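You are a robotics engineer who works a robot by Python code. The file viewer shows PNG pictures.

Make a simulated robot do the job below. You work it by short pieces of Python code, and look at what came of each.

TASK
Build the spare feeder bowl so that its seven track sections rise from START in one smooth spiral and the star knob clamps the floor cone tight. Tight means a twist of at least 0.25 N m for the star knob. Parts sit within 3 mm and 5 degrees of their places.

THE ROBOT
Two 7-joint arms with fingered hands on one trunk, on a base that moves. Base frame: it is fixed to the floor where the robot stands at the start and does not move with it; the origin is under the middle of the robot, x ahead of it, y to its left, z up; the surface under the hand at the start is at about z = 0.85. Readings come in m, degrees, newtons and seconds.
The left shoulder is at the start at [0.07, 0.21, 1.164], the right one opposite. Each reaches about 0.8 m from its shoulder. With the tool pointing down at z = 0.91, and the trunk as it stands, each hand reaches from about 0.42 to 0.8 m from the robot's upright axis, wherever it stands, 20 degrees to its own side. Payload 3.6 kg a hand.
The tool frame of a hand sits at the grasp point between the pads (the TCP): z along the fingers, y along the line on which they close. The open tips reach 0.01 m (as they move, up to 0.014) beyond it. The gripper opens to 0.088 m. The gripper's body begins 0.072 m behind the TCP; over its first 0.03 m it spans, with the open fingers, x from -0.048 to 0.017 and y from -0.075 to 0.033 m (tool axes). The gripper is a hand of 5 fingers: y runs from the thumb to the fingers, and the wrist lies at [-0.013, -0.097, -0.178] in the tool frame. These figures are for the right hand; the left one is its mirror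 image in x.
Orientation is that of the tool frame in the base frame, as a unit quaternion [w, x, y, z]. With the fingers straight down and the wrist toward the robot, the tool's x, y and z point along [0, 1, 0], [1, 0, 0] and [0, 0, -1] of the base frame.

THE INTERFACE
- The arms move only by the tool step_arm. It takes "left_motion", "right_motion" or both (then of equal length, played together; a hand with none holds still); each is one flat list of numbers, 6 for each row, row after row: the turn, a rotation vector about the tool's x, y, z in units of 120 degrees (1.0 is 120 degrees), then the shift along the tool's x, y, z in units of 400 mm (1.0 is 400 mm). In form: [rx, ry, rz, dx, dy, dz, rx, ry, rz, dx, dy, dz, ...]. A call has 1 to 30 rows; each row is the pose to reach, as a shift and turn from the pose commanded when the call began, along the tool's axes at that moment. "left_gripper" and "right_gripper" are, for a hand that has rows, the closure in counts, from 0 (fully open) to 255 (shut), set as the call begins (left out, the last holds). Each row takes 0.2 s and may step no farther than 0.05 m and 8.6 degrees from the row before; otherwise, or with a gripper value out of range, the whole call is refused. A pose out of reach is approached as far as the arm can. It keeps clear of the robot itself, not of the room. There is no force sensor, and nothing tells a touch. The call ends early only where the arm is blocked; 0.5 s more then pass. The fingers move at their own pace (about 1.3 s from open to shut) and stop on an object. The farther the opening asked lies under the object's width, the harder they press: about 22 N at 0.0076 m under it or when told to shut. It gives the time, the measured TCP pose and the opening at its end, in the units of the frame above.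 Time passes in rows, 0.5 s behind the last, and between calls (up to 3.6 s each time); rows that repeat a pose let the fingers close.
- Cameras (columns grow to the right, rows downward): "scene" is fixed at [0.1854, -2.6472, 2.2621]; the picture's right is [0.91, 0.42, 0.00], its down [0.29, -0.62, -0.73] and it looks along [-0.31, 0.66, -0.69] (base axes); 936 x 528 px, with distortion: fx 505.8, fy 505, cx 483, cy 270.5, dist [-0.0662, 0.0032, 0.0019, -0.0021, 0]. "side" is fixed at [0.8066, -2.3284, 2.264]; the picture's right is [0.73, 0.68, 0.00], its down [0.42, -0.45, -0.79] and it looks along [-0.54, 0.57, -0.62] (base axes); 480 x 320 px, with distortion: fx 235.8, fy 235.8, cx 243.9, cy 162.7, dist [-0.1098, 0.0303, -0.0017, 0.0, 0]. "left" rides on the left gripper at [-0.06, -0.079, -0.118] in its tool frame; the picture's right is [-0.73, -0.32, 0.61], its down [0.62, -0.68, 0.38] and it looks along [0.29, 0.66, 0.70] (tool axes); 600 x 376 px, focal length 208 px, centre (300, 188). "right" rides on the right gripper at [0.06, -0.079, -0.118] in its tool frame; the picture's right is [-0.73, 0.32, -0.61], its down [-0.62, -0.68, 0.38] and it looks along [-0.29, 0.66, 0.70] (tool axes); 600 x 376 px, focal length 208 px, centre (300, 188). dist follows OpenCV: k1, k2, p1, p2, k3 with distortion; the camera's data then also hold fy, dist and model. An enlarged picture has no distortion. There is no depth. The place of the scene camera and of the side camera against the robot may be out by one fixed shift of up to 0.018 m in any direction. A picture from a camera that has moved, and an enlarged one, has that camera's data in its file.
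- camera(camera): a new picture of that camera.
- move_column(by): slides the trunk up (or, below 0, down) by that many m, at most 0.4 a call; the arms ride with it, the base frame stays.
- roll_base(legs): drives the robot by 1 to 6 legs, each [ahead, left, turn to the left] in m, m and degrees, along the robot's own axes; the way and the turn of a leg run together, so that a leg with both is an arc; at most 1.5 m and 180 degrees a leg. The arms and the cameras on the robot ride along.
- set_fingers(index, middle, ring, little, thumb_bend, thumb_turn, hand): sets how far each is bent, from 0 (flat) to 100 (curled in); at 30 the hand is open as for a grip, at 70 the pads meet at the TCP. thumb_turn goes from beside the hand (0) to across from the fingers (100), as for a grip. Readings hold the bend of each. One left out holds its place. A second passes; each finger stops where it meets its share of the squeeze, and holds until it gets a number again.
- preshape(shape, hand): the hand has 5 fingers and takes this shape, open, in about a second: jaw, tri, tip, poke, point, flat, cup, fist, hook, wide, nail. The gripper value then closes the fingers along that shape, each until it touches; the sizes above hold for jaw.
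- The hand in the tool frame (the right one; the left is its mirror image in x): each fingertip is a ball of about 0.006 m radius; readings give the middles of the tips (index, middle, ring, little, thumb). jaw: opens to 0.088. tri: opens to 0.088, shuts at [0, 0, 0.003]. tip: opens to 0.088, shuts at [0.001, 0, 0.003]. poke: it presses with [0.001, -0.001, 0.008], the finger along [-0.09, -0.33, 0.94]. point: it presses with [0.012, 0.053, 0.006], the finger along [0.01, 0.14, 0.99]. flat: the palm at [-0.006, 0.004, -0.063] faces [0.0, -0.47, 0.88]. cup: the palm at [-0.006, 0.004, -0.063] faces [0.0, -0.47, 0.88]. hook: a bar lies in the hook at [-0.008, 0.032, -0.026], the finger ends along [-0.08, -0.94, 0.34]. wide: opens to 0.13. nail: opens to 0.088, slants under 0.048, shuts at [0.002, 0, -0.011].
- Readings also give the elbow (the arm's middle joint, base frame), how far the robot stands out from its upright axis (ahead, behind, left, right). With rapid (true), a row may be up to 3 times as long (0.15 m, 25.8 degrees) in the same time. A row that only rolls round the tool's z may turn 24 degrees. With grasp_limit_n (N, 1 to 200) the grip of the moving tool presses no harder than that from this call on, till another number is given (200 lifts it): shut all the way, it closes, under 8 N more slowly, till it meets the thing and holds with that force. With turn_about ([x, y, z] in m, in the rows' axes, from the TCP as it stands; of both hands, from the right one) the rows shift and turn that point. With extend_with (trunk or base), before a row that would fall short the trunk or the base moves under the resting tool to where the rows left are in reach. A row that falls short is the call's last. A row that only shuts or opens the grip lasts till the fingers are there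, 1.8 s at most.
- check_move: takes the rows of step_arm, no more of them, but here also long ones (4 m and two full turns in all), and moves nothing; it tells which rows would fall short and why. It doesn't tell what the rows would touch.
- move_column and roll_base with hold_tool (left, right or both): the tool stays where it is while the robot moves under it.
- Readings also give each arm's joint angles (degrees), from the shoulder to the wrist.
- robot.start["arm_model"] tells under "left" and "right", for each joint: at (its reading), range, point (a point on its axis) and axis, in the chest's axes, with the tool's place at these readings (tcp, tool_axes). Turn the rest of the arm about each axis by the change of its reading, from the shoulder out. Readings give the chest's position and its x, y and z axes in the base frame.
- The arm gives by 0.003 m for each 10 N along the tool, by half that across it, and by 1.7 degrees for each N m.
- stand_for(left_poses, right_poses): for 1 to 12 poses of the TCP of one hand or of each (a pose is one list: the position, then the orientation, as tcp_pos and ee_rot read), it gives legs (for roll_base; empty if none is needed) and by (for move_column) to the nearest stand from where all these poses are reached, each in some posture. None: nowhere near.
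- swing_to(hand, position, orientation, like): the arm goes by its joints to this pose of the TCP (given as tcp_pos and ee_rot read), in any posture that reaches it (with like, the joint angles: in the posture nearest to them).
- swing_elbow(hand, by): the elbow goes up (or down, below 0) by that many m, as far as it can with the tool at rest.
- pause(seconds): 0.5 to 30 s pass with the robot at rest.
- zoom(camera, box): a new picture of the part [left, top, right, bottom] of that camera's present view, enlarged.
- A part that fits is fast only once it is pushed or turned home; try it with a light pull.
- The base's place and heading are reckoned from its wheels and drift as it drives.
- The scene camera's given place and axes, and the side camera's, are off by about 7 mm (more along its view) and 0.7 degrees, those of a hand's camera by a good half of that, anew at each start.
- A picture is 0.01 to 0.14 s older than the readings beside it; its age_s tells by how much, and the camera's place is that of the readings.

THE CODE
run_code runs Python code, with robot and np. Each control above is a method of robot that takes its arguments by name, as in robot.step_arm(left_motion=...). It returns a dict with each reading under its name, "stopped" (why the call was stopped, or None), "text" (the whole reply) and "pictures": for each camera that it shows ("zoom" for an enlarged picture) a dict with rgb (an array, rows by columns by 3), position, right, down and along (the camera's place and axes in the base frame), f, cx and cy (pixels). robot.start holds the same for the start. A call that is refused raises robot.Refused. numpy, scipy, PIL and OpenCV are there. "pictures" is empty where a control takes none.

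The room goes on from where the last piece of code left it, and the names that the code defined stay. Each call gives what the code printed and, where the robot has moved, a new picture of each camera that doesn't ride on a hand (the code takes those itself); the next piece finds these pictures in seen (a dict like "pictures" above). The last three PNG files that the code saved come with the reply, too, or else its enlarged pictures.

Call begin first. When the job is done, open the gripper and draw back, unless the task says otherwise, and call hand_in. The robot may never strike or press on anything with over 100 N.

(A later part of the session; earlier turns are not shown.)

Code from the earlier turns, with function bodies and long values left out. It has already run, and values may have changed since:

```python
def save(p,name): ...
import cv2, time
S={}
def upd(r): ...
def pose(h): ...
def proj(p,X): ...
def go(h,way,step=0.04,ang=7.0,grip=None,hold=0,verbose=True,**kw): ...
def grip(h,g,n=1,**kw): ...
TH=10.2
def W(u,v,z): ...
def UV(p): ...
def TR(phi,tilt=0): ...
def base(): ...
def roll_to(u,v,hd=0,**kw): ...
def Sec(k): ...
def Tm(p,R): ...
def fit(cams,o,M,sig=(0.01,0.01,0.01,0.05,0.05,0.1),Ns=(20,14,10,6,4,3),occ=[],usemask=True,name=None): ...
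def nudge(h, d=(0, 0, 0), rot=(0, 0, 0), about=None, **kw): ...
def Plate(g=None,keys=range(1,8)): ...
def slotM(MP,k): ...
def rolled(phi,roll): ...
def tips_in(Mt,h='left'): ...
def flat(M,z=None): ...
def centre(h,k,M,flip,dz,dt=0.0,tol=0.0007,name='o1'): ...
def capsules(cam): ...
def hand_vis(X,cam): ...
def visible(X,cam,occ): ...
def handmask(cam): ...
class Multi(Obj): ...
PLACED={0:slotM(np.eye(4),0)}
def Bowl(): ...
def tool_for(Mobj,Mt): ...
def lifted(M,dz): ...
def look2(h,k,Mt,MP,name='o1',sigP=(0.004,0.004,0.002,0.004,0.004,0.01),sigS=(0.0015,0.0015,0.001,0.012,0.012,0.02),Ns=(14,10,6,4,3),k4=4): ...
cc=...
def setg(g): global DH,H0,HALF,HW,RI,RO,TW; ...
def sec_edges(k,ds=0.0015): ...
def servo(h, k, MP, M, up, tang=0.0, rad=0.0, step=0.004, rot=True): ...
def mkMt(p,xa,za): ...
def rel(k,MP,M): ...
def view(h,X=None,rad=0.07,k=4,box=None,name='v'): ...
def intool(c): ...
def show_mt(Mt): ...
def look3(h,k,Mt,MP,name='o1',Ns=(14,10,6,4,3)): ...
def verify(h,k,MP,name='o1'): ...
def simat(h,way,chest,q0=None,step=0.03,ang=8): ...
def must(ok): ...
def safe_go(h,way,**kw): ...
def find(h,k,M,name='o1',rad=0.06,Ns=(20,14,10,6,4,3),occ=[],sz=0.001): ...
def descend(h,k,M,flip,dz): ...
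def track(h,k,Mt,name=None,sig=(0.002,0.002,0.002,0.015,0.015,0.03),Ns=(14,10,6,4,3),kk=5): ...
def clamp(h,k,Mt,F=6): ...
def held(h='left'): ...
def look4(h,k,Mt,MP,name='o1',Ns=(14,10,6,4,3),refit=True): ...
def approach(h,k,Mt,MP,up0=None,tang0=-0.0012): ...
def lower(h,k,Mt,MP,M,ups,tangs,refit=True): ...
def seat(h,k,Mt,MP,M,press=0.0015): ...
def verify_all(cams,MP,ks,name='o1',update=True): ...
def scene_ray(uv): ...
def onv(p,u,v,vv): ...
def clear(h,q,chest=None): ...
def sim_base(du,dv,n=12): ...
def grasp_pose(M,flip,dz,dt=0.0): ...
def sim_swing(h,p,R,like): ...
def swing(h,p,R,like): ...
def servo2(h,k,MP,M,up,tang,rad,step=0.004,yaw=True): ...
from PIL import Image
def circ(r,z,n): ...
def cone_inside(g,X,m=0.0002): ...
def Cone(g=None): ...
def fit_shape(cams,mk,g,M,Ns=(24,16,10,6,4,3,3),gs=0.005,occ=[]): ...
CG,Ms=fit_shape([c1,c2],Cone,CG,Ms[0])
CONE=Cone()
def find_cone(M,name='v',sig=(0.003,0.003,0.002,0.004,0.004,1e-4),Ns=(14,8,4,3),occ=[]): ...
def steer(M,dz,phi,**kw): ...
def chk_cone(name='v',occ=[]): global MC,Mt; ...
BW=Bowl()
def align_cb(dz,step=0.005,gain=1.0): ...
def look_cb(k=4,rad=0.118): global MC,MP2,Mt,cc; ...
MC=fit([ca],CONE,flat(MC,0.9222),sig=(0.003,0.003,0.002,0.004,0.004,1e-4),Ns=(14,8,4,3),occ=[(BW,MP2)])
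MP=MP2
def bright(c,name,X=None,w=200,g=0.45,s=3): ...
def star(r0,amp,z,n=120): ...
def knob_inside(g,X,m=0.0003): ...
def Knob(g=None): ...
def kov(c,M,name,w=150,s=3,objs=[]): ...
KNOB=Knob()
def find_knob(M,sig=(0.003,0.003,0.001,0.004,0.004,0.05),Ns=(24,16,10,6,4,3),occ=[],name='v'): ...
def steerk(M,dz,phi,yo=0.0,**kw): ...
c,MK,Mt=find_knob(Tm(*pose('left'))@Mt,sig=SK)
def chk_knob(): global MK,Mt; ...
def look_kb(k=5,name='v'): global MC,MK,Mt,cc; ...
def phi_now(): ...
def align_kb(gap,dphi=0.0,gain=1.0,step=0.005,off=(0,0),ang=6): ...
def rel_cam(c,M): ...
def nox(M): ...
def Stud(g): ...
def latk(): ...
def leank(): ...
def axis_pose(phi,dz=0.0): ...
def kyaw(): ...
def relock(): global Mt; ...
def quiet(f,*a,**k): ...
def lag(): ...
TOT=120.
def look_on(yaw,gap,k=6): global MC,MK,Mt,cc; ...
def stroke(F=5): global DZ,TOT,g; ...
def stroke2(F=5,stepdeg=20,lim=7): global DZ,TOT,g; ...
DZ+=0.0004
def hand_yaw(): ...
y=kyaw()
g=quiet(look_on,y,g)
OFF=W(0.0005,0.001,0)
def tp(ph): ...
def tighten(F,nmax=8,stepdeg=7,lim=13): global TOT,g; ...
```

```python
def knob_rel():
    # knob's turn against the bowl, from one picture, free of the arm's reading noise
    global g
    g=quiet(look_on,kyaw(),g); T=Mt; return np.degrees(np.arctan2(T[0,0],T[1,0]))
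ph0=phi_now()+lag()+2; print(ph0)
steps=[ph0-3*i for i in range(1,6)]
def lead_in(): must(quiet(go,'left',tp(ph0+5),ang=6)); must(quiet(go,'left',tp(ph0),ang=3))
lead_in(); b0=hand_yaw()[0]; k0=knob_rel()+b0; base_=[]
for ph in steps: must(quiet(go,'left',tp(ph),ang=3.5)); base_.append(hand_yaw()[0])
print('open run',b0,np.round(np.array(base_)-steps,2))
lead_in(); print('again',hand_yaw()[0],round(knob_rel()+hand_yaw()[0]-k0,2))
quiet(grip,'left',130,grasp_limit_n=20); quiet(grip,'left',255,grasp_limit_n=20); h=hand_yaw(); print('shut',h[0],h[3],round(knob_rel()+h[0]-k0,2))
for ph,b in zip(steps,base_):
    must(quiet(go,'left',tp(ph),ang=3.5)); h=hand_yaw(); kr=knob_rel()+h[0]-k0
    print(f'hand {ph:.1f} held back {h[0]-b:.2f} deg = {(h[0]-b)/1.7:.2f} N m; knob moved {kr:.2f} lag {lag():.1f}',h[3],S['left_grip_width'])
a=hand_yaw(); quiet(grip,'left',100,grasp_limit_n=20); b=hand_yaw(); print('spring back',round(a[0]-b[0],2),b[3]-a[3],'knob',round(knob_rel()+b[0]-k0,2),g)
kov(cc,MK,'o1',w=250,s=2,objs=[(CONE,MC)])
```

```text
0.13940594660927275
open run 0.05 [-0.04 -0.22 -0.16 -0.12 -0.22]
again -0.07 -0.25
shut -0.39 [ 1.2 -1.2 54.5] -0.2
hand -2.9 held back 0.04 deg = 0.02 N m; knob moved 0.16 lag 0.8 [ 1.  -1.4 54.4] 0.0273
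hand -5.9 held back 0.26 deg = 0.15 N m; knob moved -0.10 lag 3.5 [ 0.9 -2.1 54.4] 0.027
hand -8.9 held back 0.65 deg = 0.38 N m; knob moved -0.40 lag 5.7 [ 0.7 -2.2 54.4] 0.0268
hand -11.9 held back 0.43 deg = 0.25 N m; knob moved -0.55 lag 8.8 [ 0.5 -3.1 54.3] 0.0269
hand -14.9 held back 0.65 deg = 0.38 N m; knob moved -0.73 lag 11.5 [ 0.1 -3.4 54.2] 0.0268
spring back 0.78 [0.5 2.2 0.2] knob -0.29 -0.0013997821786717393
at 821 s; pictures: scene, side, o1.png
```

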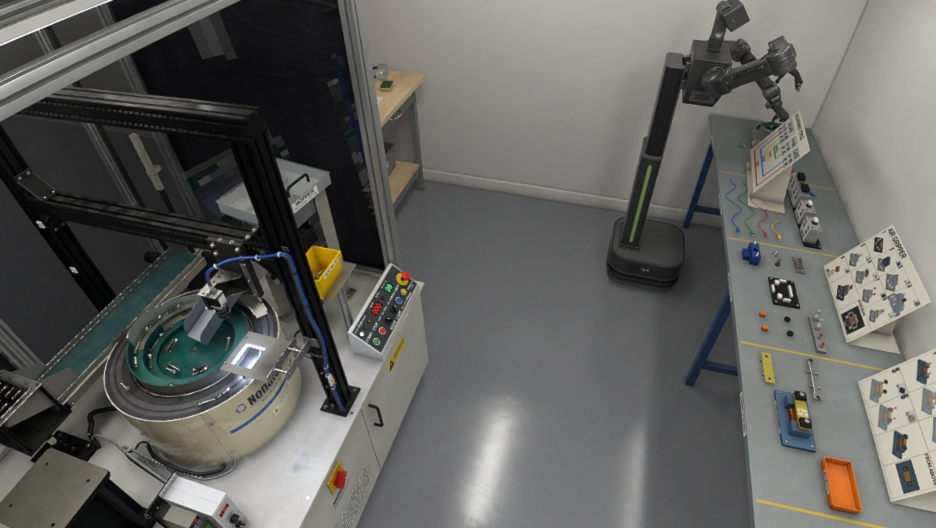

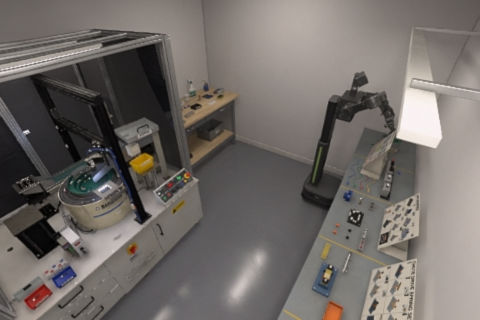

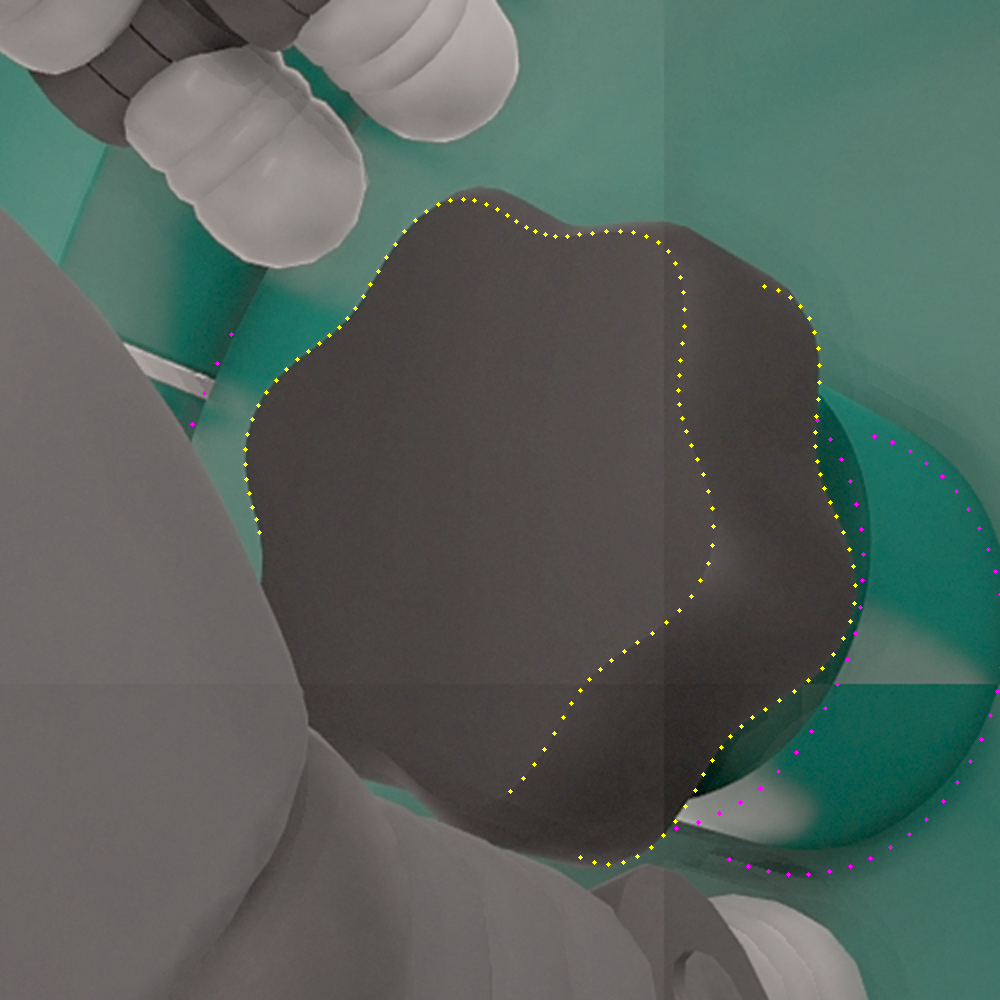

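```python
must(nudge('left',(0,0,0.09),step=0.01))
MC=Tm(W(0.5962,0.168,0.9218),MC[:3,:3]); MP=Tm(W(0.5955,0.1685,0.9218),flat(MP)[:3,:3])
cams=[]
for tgt,ph in [((0.53,0.25,1.10),5),((0.56,0.20,1.10),-75)]:
    safe_go('left',(W(*tgt),TR(ph))); cams.append(view('left',MP[:3,3],0.125,k=4,name='v'))
def verify2(cams,MP,ks):
    ring=Sec(0); M0=slotM(np.eye(4),0); cur={k:PLACED[k] for k in ks}; rc=[]; CK=[(CONE,np.eye(4))]
    fixed=Multi([(Plate(keys=[]),np.eye(4)),(ring,M0)]); MPs=[]
    for c in cams:
        Mp=quiet(fit,[c],BW,flat(MP,0.9218),sig=(0.005,0.005,0.002,0.003,0.003,0.01),Ns=(24,20,14,8,4,3),occ=[(CONE,MP)])
        Mp=fit([c],fixed,Mp,sig=(0.0007,0.0007,0.0007,0.002,0.002,0.003),Ns=(3,),occ=[(CONE,Mp)]+[(Sec(k),Mp@cur[k]) for k in ks]); MPs.append(Mp); rc.append(rel_cam(c,Mp))
    for k in ks:
        cur[k]=quiet(fit,rc,Sec(k),cur[k],sig=(0.001,0.001,0.001,0.01,0.01,0.015),Ns=(6,4,3),occ=[(fixed,np.eye(4))]+CK+[(Sec(j),cur[j]) for j in ks if j!=k])
        print(k,end=' '); rel(k,np.eye(4),cur[k])
    Mk=Tm([0,0,CG[4]+0.0005],np.linalg.inv(MPs[0])[:3,:3]@flat(MK)[:3,:3])
    Mc=fit(rc,CONE,np.eye(4),sig=(0.002,0.002,0.002,0.01,0.01,1e-4),Ns=(8,4,3),occ=[(BW,np.eye(4)),(KNOB,Mk)])
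    Mk=fit(rc,KNOB,Mk,sig=(0.002,0.002,0.002,0.01,0.01,0.1),Ns=(10,6,4,3))
    print('cone',(Mc[:3,3]*1000).round(1),np.degrees(Mc[:2,2]).round(2),'knob',(Mk[:3,3]*1000).round(1),np.degrees(Mk[:2,2]).round(2))
    return MPs
MPs=verify2(cams,MP,list(range(1,8)))
save(cams[0],'f1.png'); save(cams[1],'f2.png')
safe_go('left',(W(0.44,0.20,1.06),TR(-20)))
safe_go('left',(W(0.425,0.22,0.97),TR(-20)))
c=view('left',MP[:3,3],0.12,k=5,name='v'); save(c,'f3.png')
```

```text
left at [0.5548 0.274  1.0673] err mm [ 1.7  2.6 -1.9] deg [0.1 0.1 0. ] w 0.0549 J [89.7, 63.3, -107.6, 110.3, 53.6, -44.7, 48.8]
sim ok {'side': 0.063, 'back': 0.257, 'sign': 0.182, 'panel': 0.386} [  93.   81. -106.  123.   51.  -57.   61.]
left at [0.4808 0.3388 1.0969] err mm [ 3.4 -1.1 -3.1] deg [-0.2  0.3 -0.1] w 0.0549 J [91.4, 80.4, -104.3, 122.8, 51.2, -56.8, 60.3]
  clear {'side': 0.063, 'back': 0.304, 'sign': 0.235, 'panel': 0.459}
sim ok {'side': 0.062, 'back': 0.278, 'sign': 0.198, 'panel': 0.385} [  89.   66. -100.   92.  122.  -57.  -61.]
left at [0.5194 0.2973 1.098 ] err mm [ 3.7  1.3 -2. ] deg [ 0.   0.5 -0. ] w 0.0549 J [85.9, 65.7, -97.0, 91.7, 120.4, -57.7, -61.1]
  clear {'side': 0.092, 'back': 0.276, 'sign': 0.198, 'panel': 0.385}
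fit n=299/303 inl=0.84 shift mm [ 0.   0.2 -0.1] deg [ 0.01 -0.02  0.01]
fit n=298/298 inl=0.72 shift mm [ 0.  -0.  -0.2] deg [ 0.   -0.02 -0.  ]
1 REL rad,tang,up mm [0.23 0.8  0.11] rot deg [ 0.35 -0.2  -0.19]
2 REL rad,tang,up mm [-0.23  0.19 -0.48] rot deg [-0.18  0.38 -0.3 ]
3 REL rad,tang,up mm [ 0.23  0.13 -0.39] rot deg [0.2  0.05 0.39]
4 REL rad,tang,up mm [-0.09 -0.59 -0.07] rot deg [ 0.07 -0.24  0.19]
5 REL rad,tang,up mm [ 0.38 -0.56 -0.14] rot deg [ 0.08 -0.09 -0.09]
6 REL rad,tang,up mm [0.25 0.53 0.18] rot deg [0.38 0.08 0.93]
7 REL rad,tang,up mm [-0.25 -1.02  0.58] rot deg [-0.01  0.11  0.59]
fit n=456/456 inl=0.88 shift mm [-1.1  0.6 -0.9] deg [-0.21 -0.06 -0.  ]
fit n=357/357 inl=0.92 shift mm [0.1 0.  0. ] deg [-0.02  0.15  0.09]
cone [-1.1  0.4 -0.9] [-0.1   0.19] knob [ 0.1  0.  37.5] [0.21 0.02]
sim ok {'side': 0.053, 'back': 0.293, 'sign': 0.2, 'panel': 0.387} [  83.   90. -109.  137.   45.  -43.   44.]
left at [0.4001 0.2762 1.0593] err mm [ 2.5  1.4 -0.7] deg [0.1 0.2 0.1] w 0.0549 J [79.1, 89.6, -105.0, 136.1, 44.6, -42.5, 44.3]
  clear {'side': 0.055, 'back': 0.391, 'sign': 0.223, 'panel': 0.417}
sim ok {'side': 0.055, 'back': 0.396, 'sign': 0.226, 'panel': 0.42} [  69.   86. -113.  127.   21.  -30.   60.]
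left at [0.3823 0.2923 0.9696] err mm [ 3.   0.5 -0.4] deg [ 0.   0.3 -0. ] w 0.0549 J [67.2, 85.6, -111.0, 126.8, 21.4, -30.4, 58.9]
  clear {'side': 0.057, 'back': 0.407, 'sign': 0.235, 'panel': 0.43}
at 831 s; pictures: scene, side, f1.png, f2.png, f3.png
```

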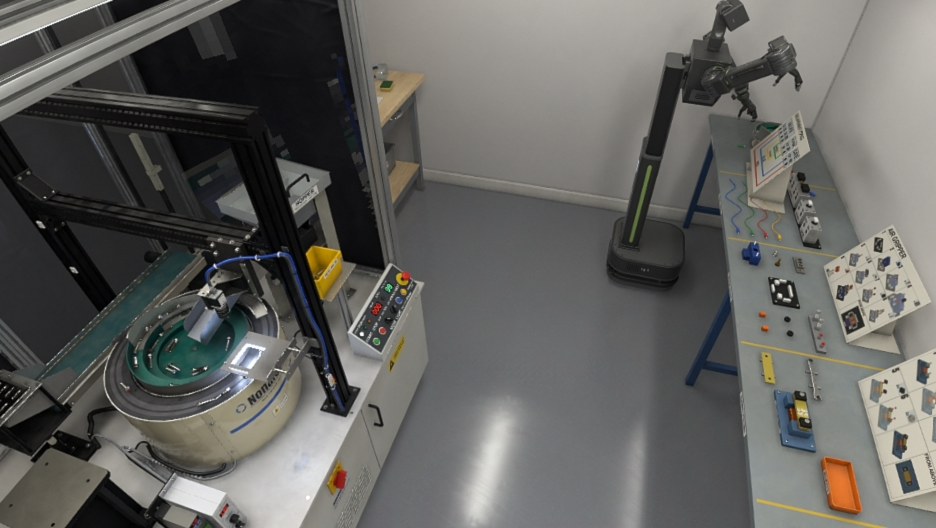

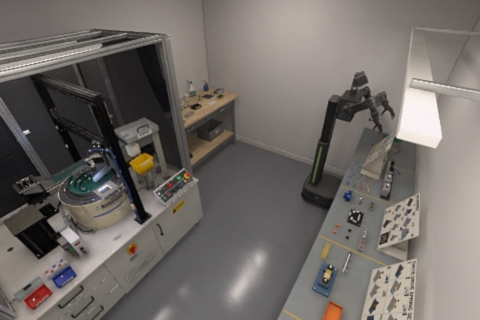

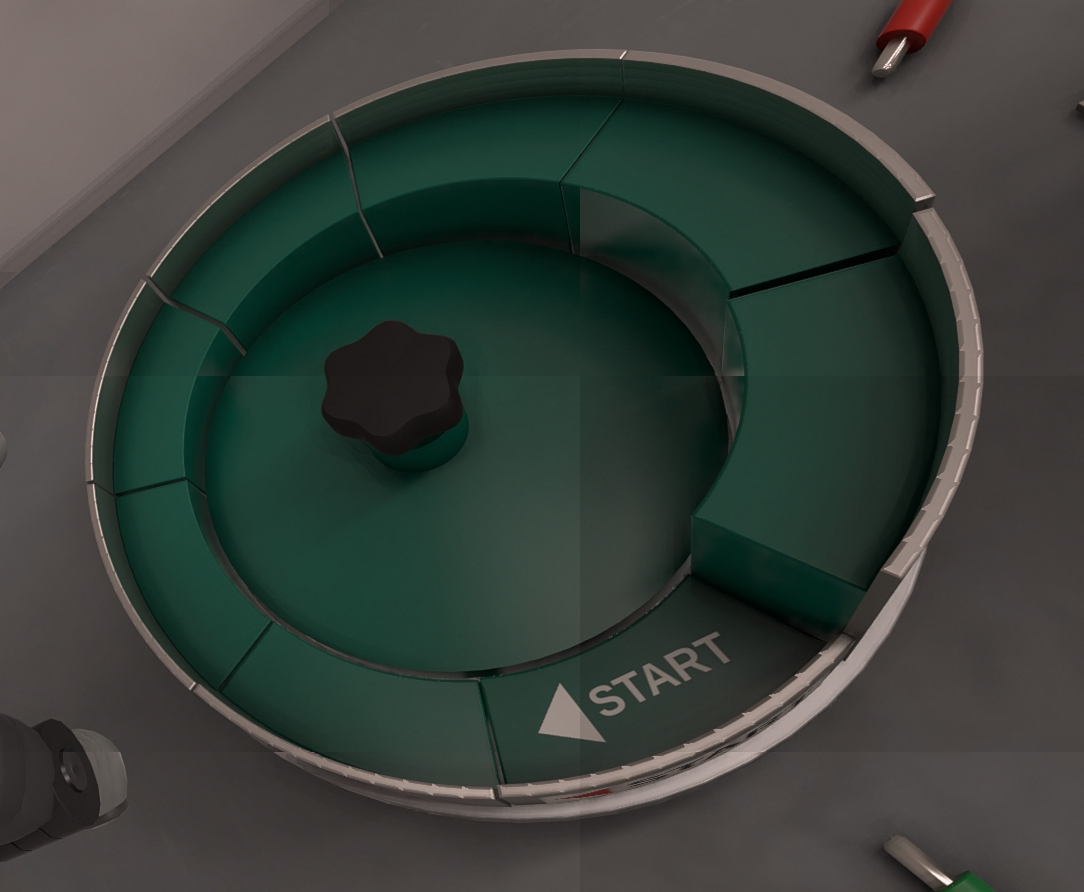

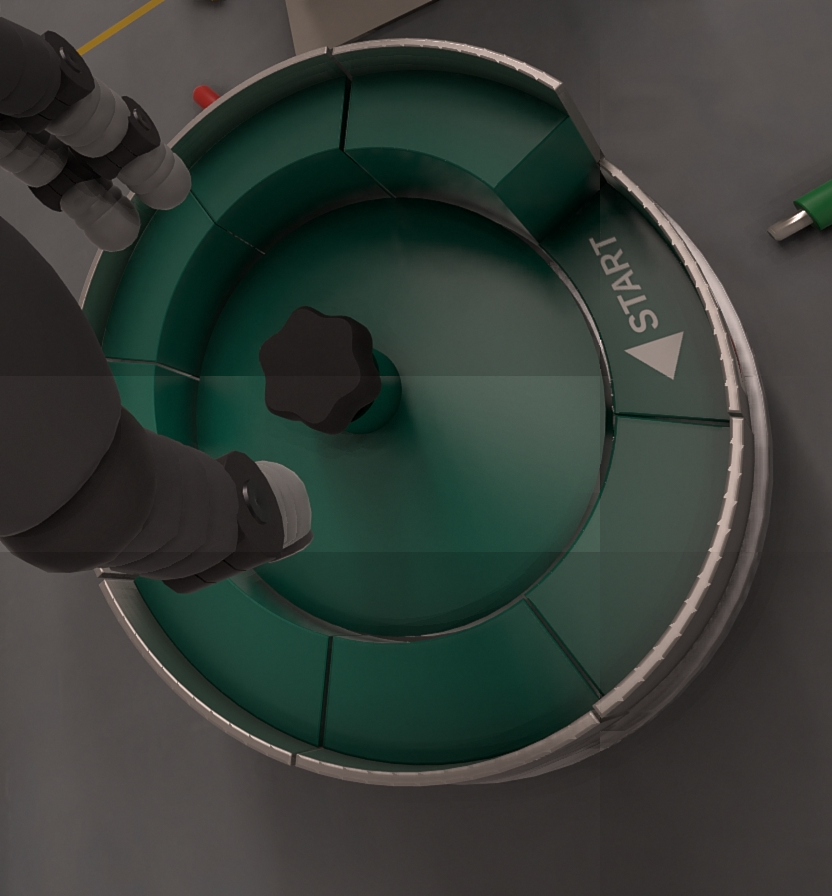

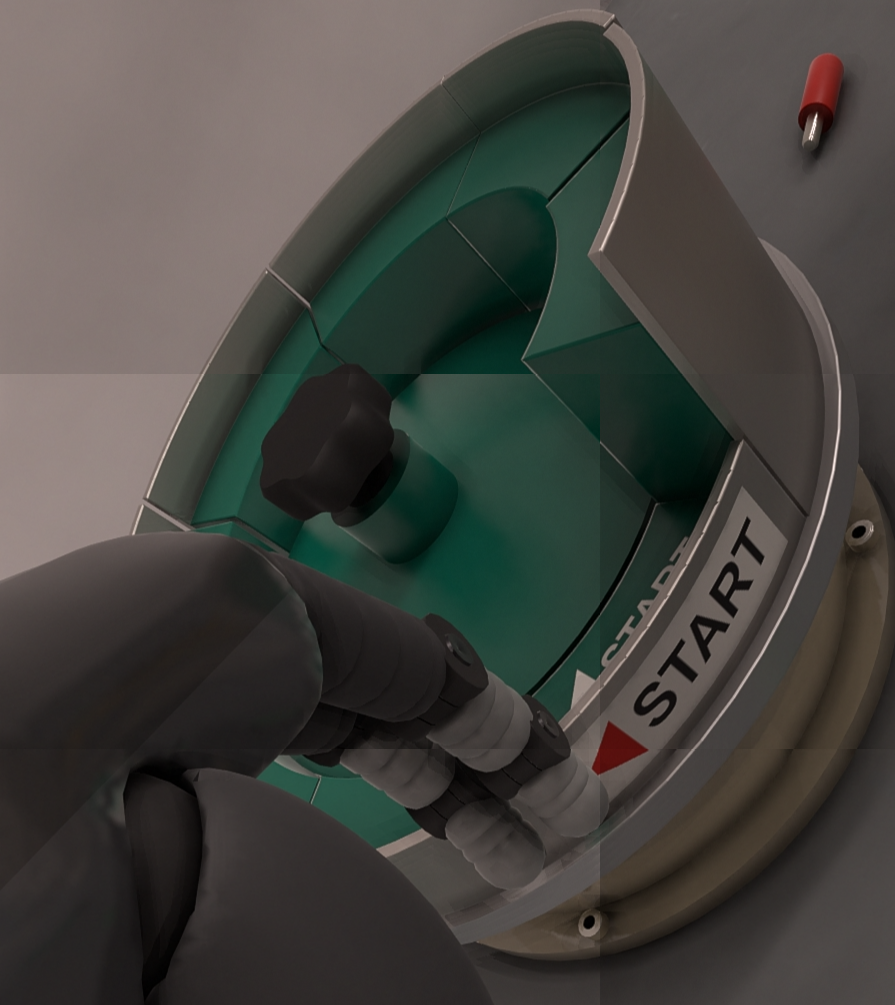

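```python
uv=proj(c,(MPs[0][:3,3]+[0,0,0.04])[None])[0]; bright(c,'f4',MPs[0][:3,3]+[0,0,0.04],130,g=0.5,s=3)
safe_go('left',(W(0.42,0.17,1.09),TR(-20)))
assert sim_base(-0.2,-0.04)>0.04
roll_to(base()[0]-0.2,base()[1]-0.04,base()[2])
grip('left',0,grasp_limit_n=200)
upd(robot.pause(seconds=2))
now=robot.camera(camera='scene')['pictures']['scene']['rgb']; st=robot.start['pictures']['scene']['rgb']
Image.fromarray(np.hstack([cv2.resize(x[90:300,690:880],None,fx=4,fy=4,interpolation=cv2.INTER_CUBIC) for x in(st,now)])).save('cmp.png')
c=view('left',MP[:3,3],0.13,k=5,name='v'); save(c,'f5.png')
print(UV(pose('left')[0]),UV(pose('right')[0]),S['left_grip_width'],S['right_grip_width'])
```

```text
f4 origin 230 344 scale 3
sim FAIL {'side': 0.054, 'back': 0.408, 'sign': 0.204, 'panel': 0.407} [  80.   90. -101.  144.   46.  -50.   48.]
left at [0.3873 0.2453 1.088 ] err mm [ 4.   3.6 -2. ] deg [ 0.2  0.3 -0. ] w 0.0549 J [77.3, 89.7, -98.1, 144.2, 45.3, -50.4, 48.7]
  clear {'side': 0.055, 'back': 0.41, 'sign': 0.204, 'panel': 0.407}
{'lside': 0.055, 'lback': 0.41, 'lsign': 0.204, 'lpanel': 0.407, 'rside': 0.593, 'rback': 0.376, 'rsign': 0.161, 'rpanel': 0.379}
base [-0.1479 -0.1216  0.    ] None out [0.469, 0.267, 0.583, 0.426] chest z 1.3467
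0 w 0.0825 [30.0, 30.0, 95.0, 96.0, 34.0, 98.0] [[-0.0069, 0.0495, 0.0024], [0.0062, 0.0497, 0.0036], [0.0214, -0.0063, -0.0463], [0.03, -0.0068, -0.0525], [-0.0001, -0.0494, 0.0014]] None
[0.2218 0.1323 1.0875] [ 0.2592 -0.1806  1.3228] 0.0825 0.0878
at 842 s; pictures: scene, side, f4.png, cmp.png, f5.png
```

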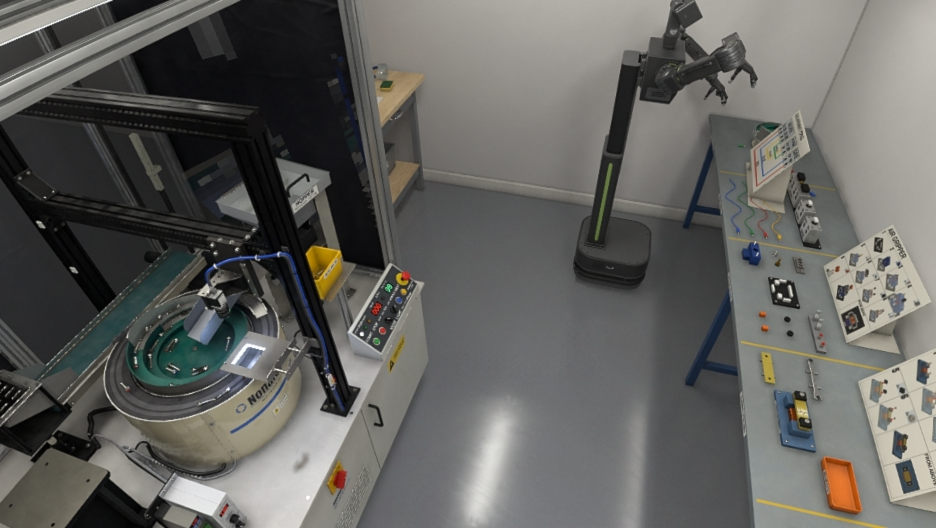

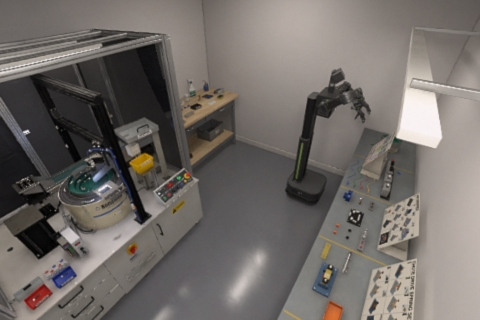

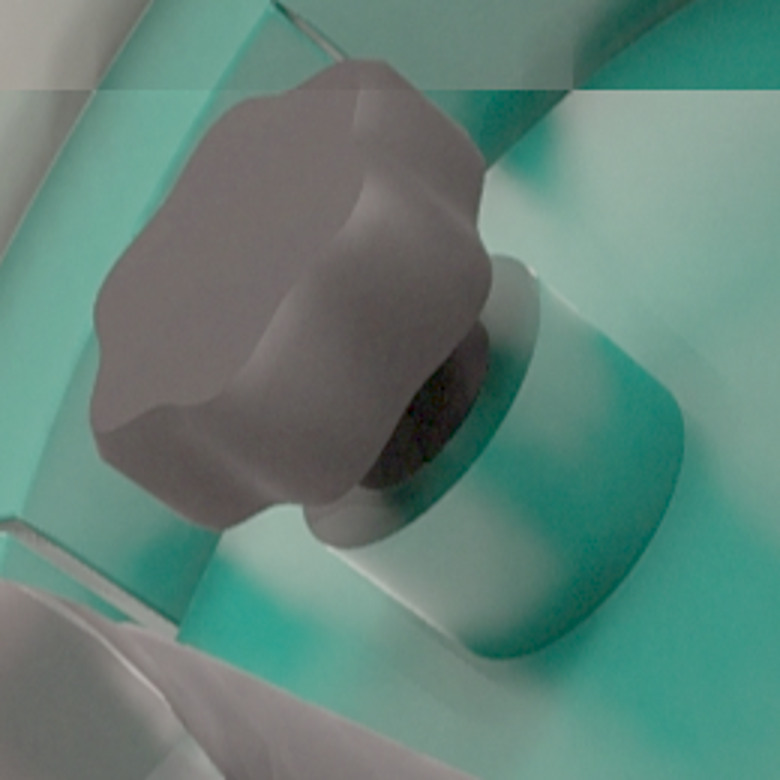

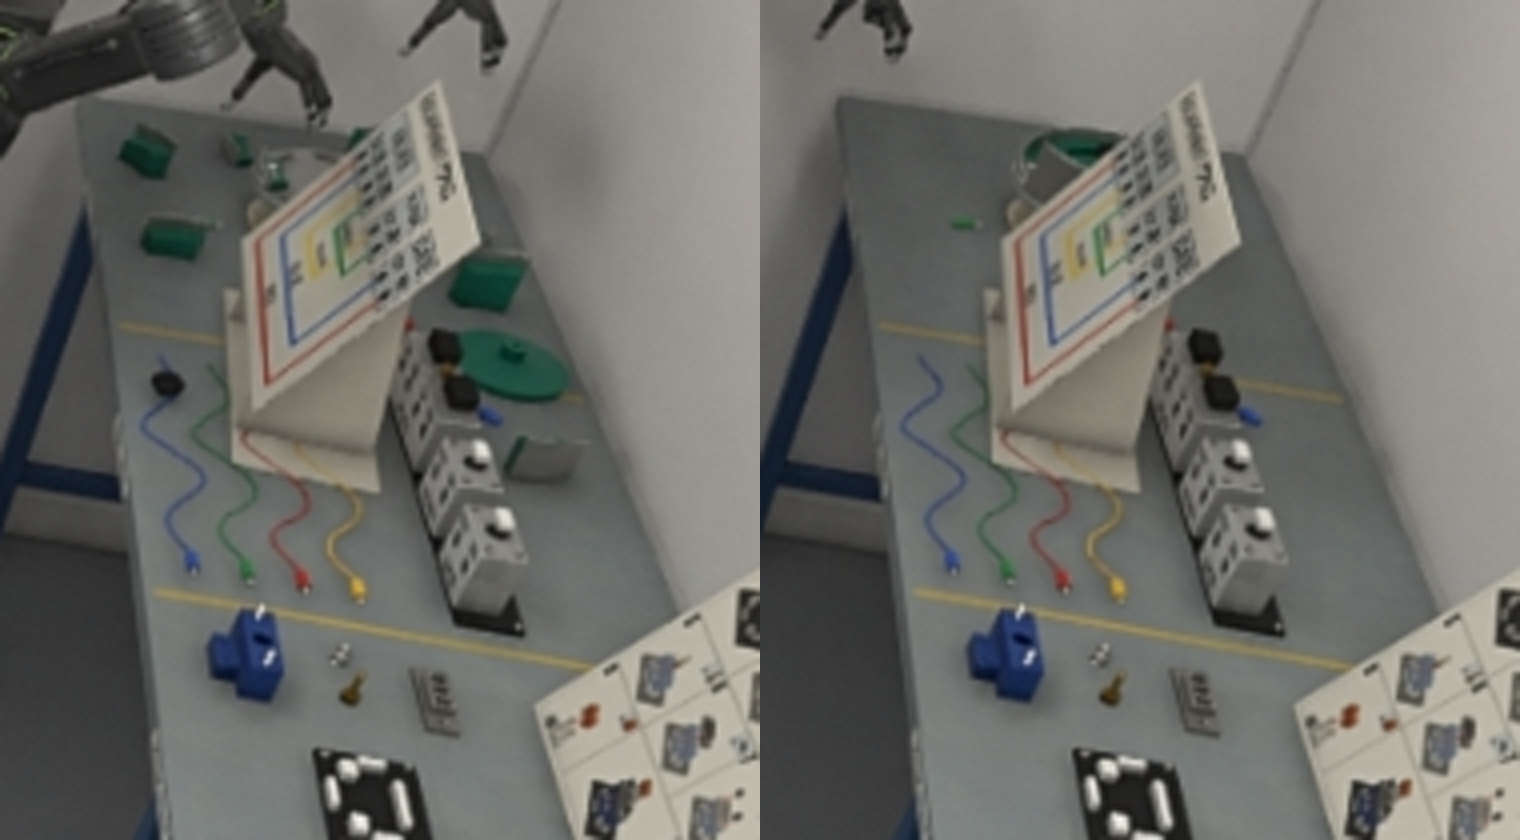

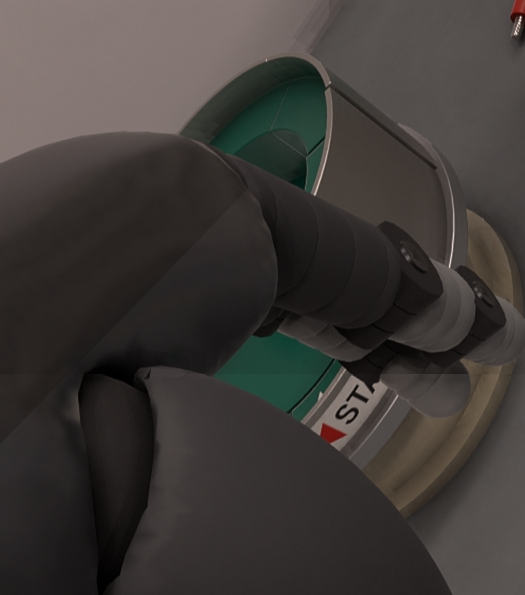

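Request:
hand_in()

```text
Handed in.
```

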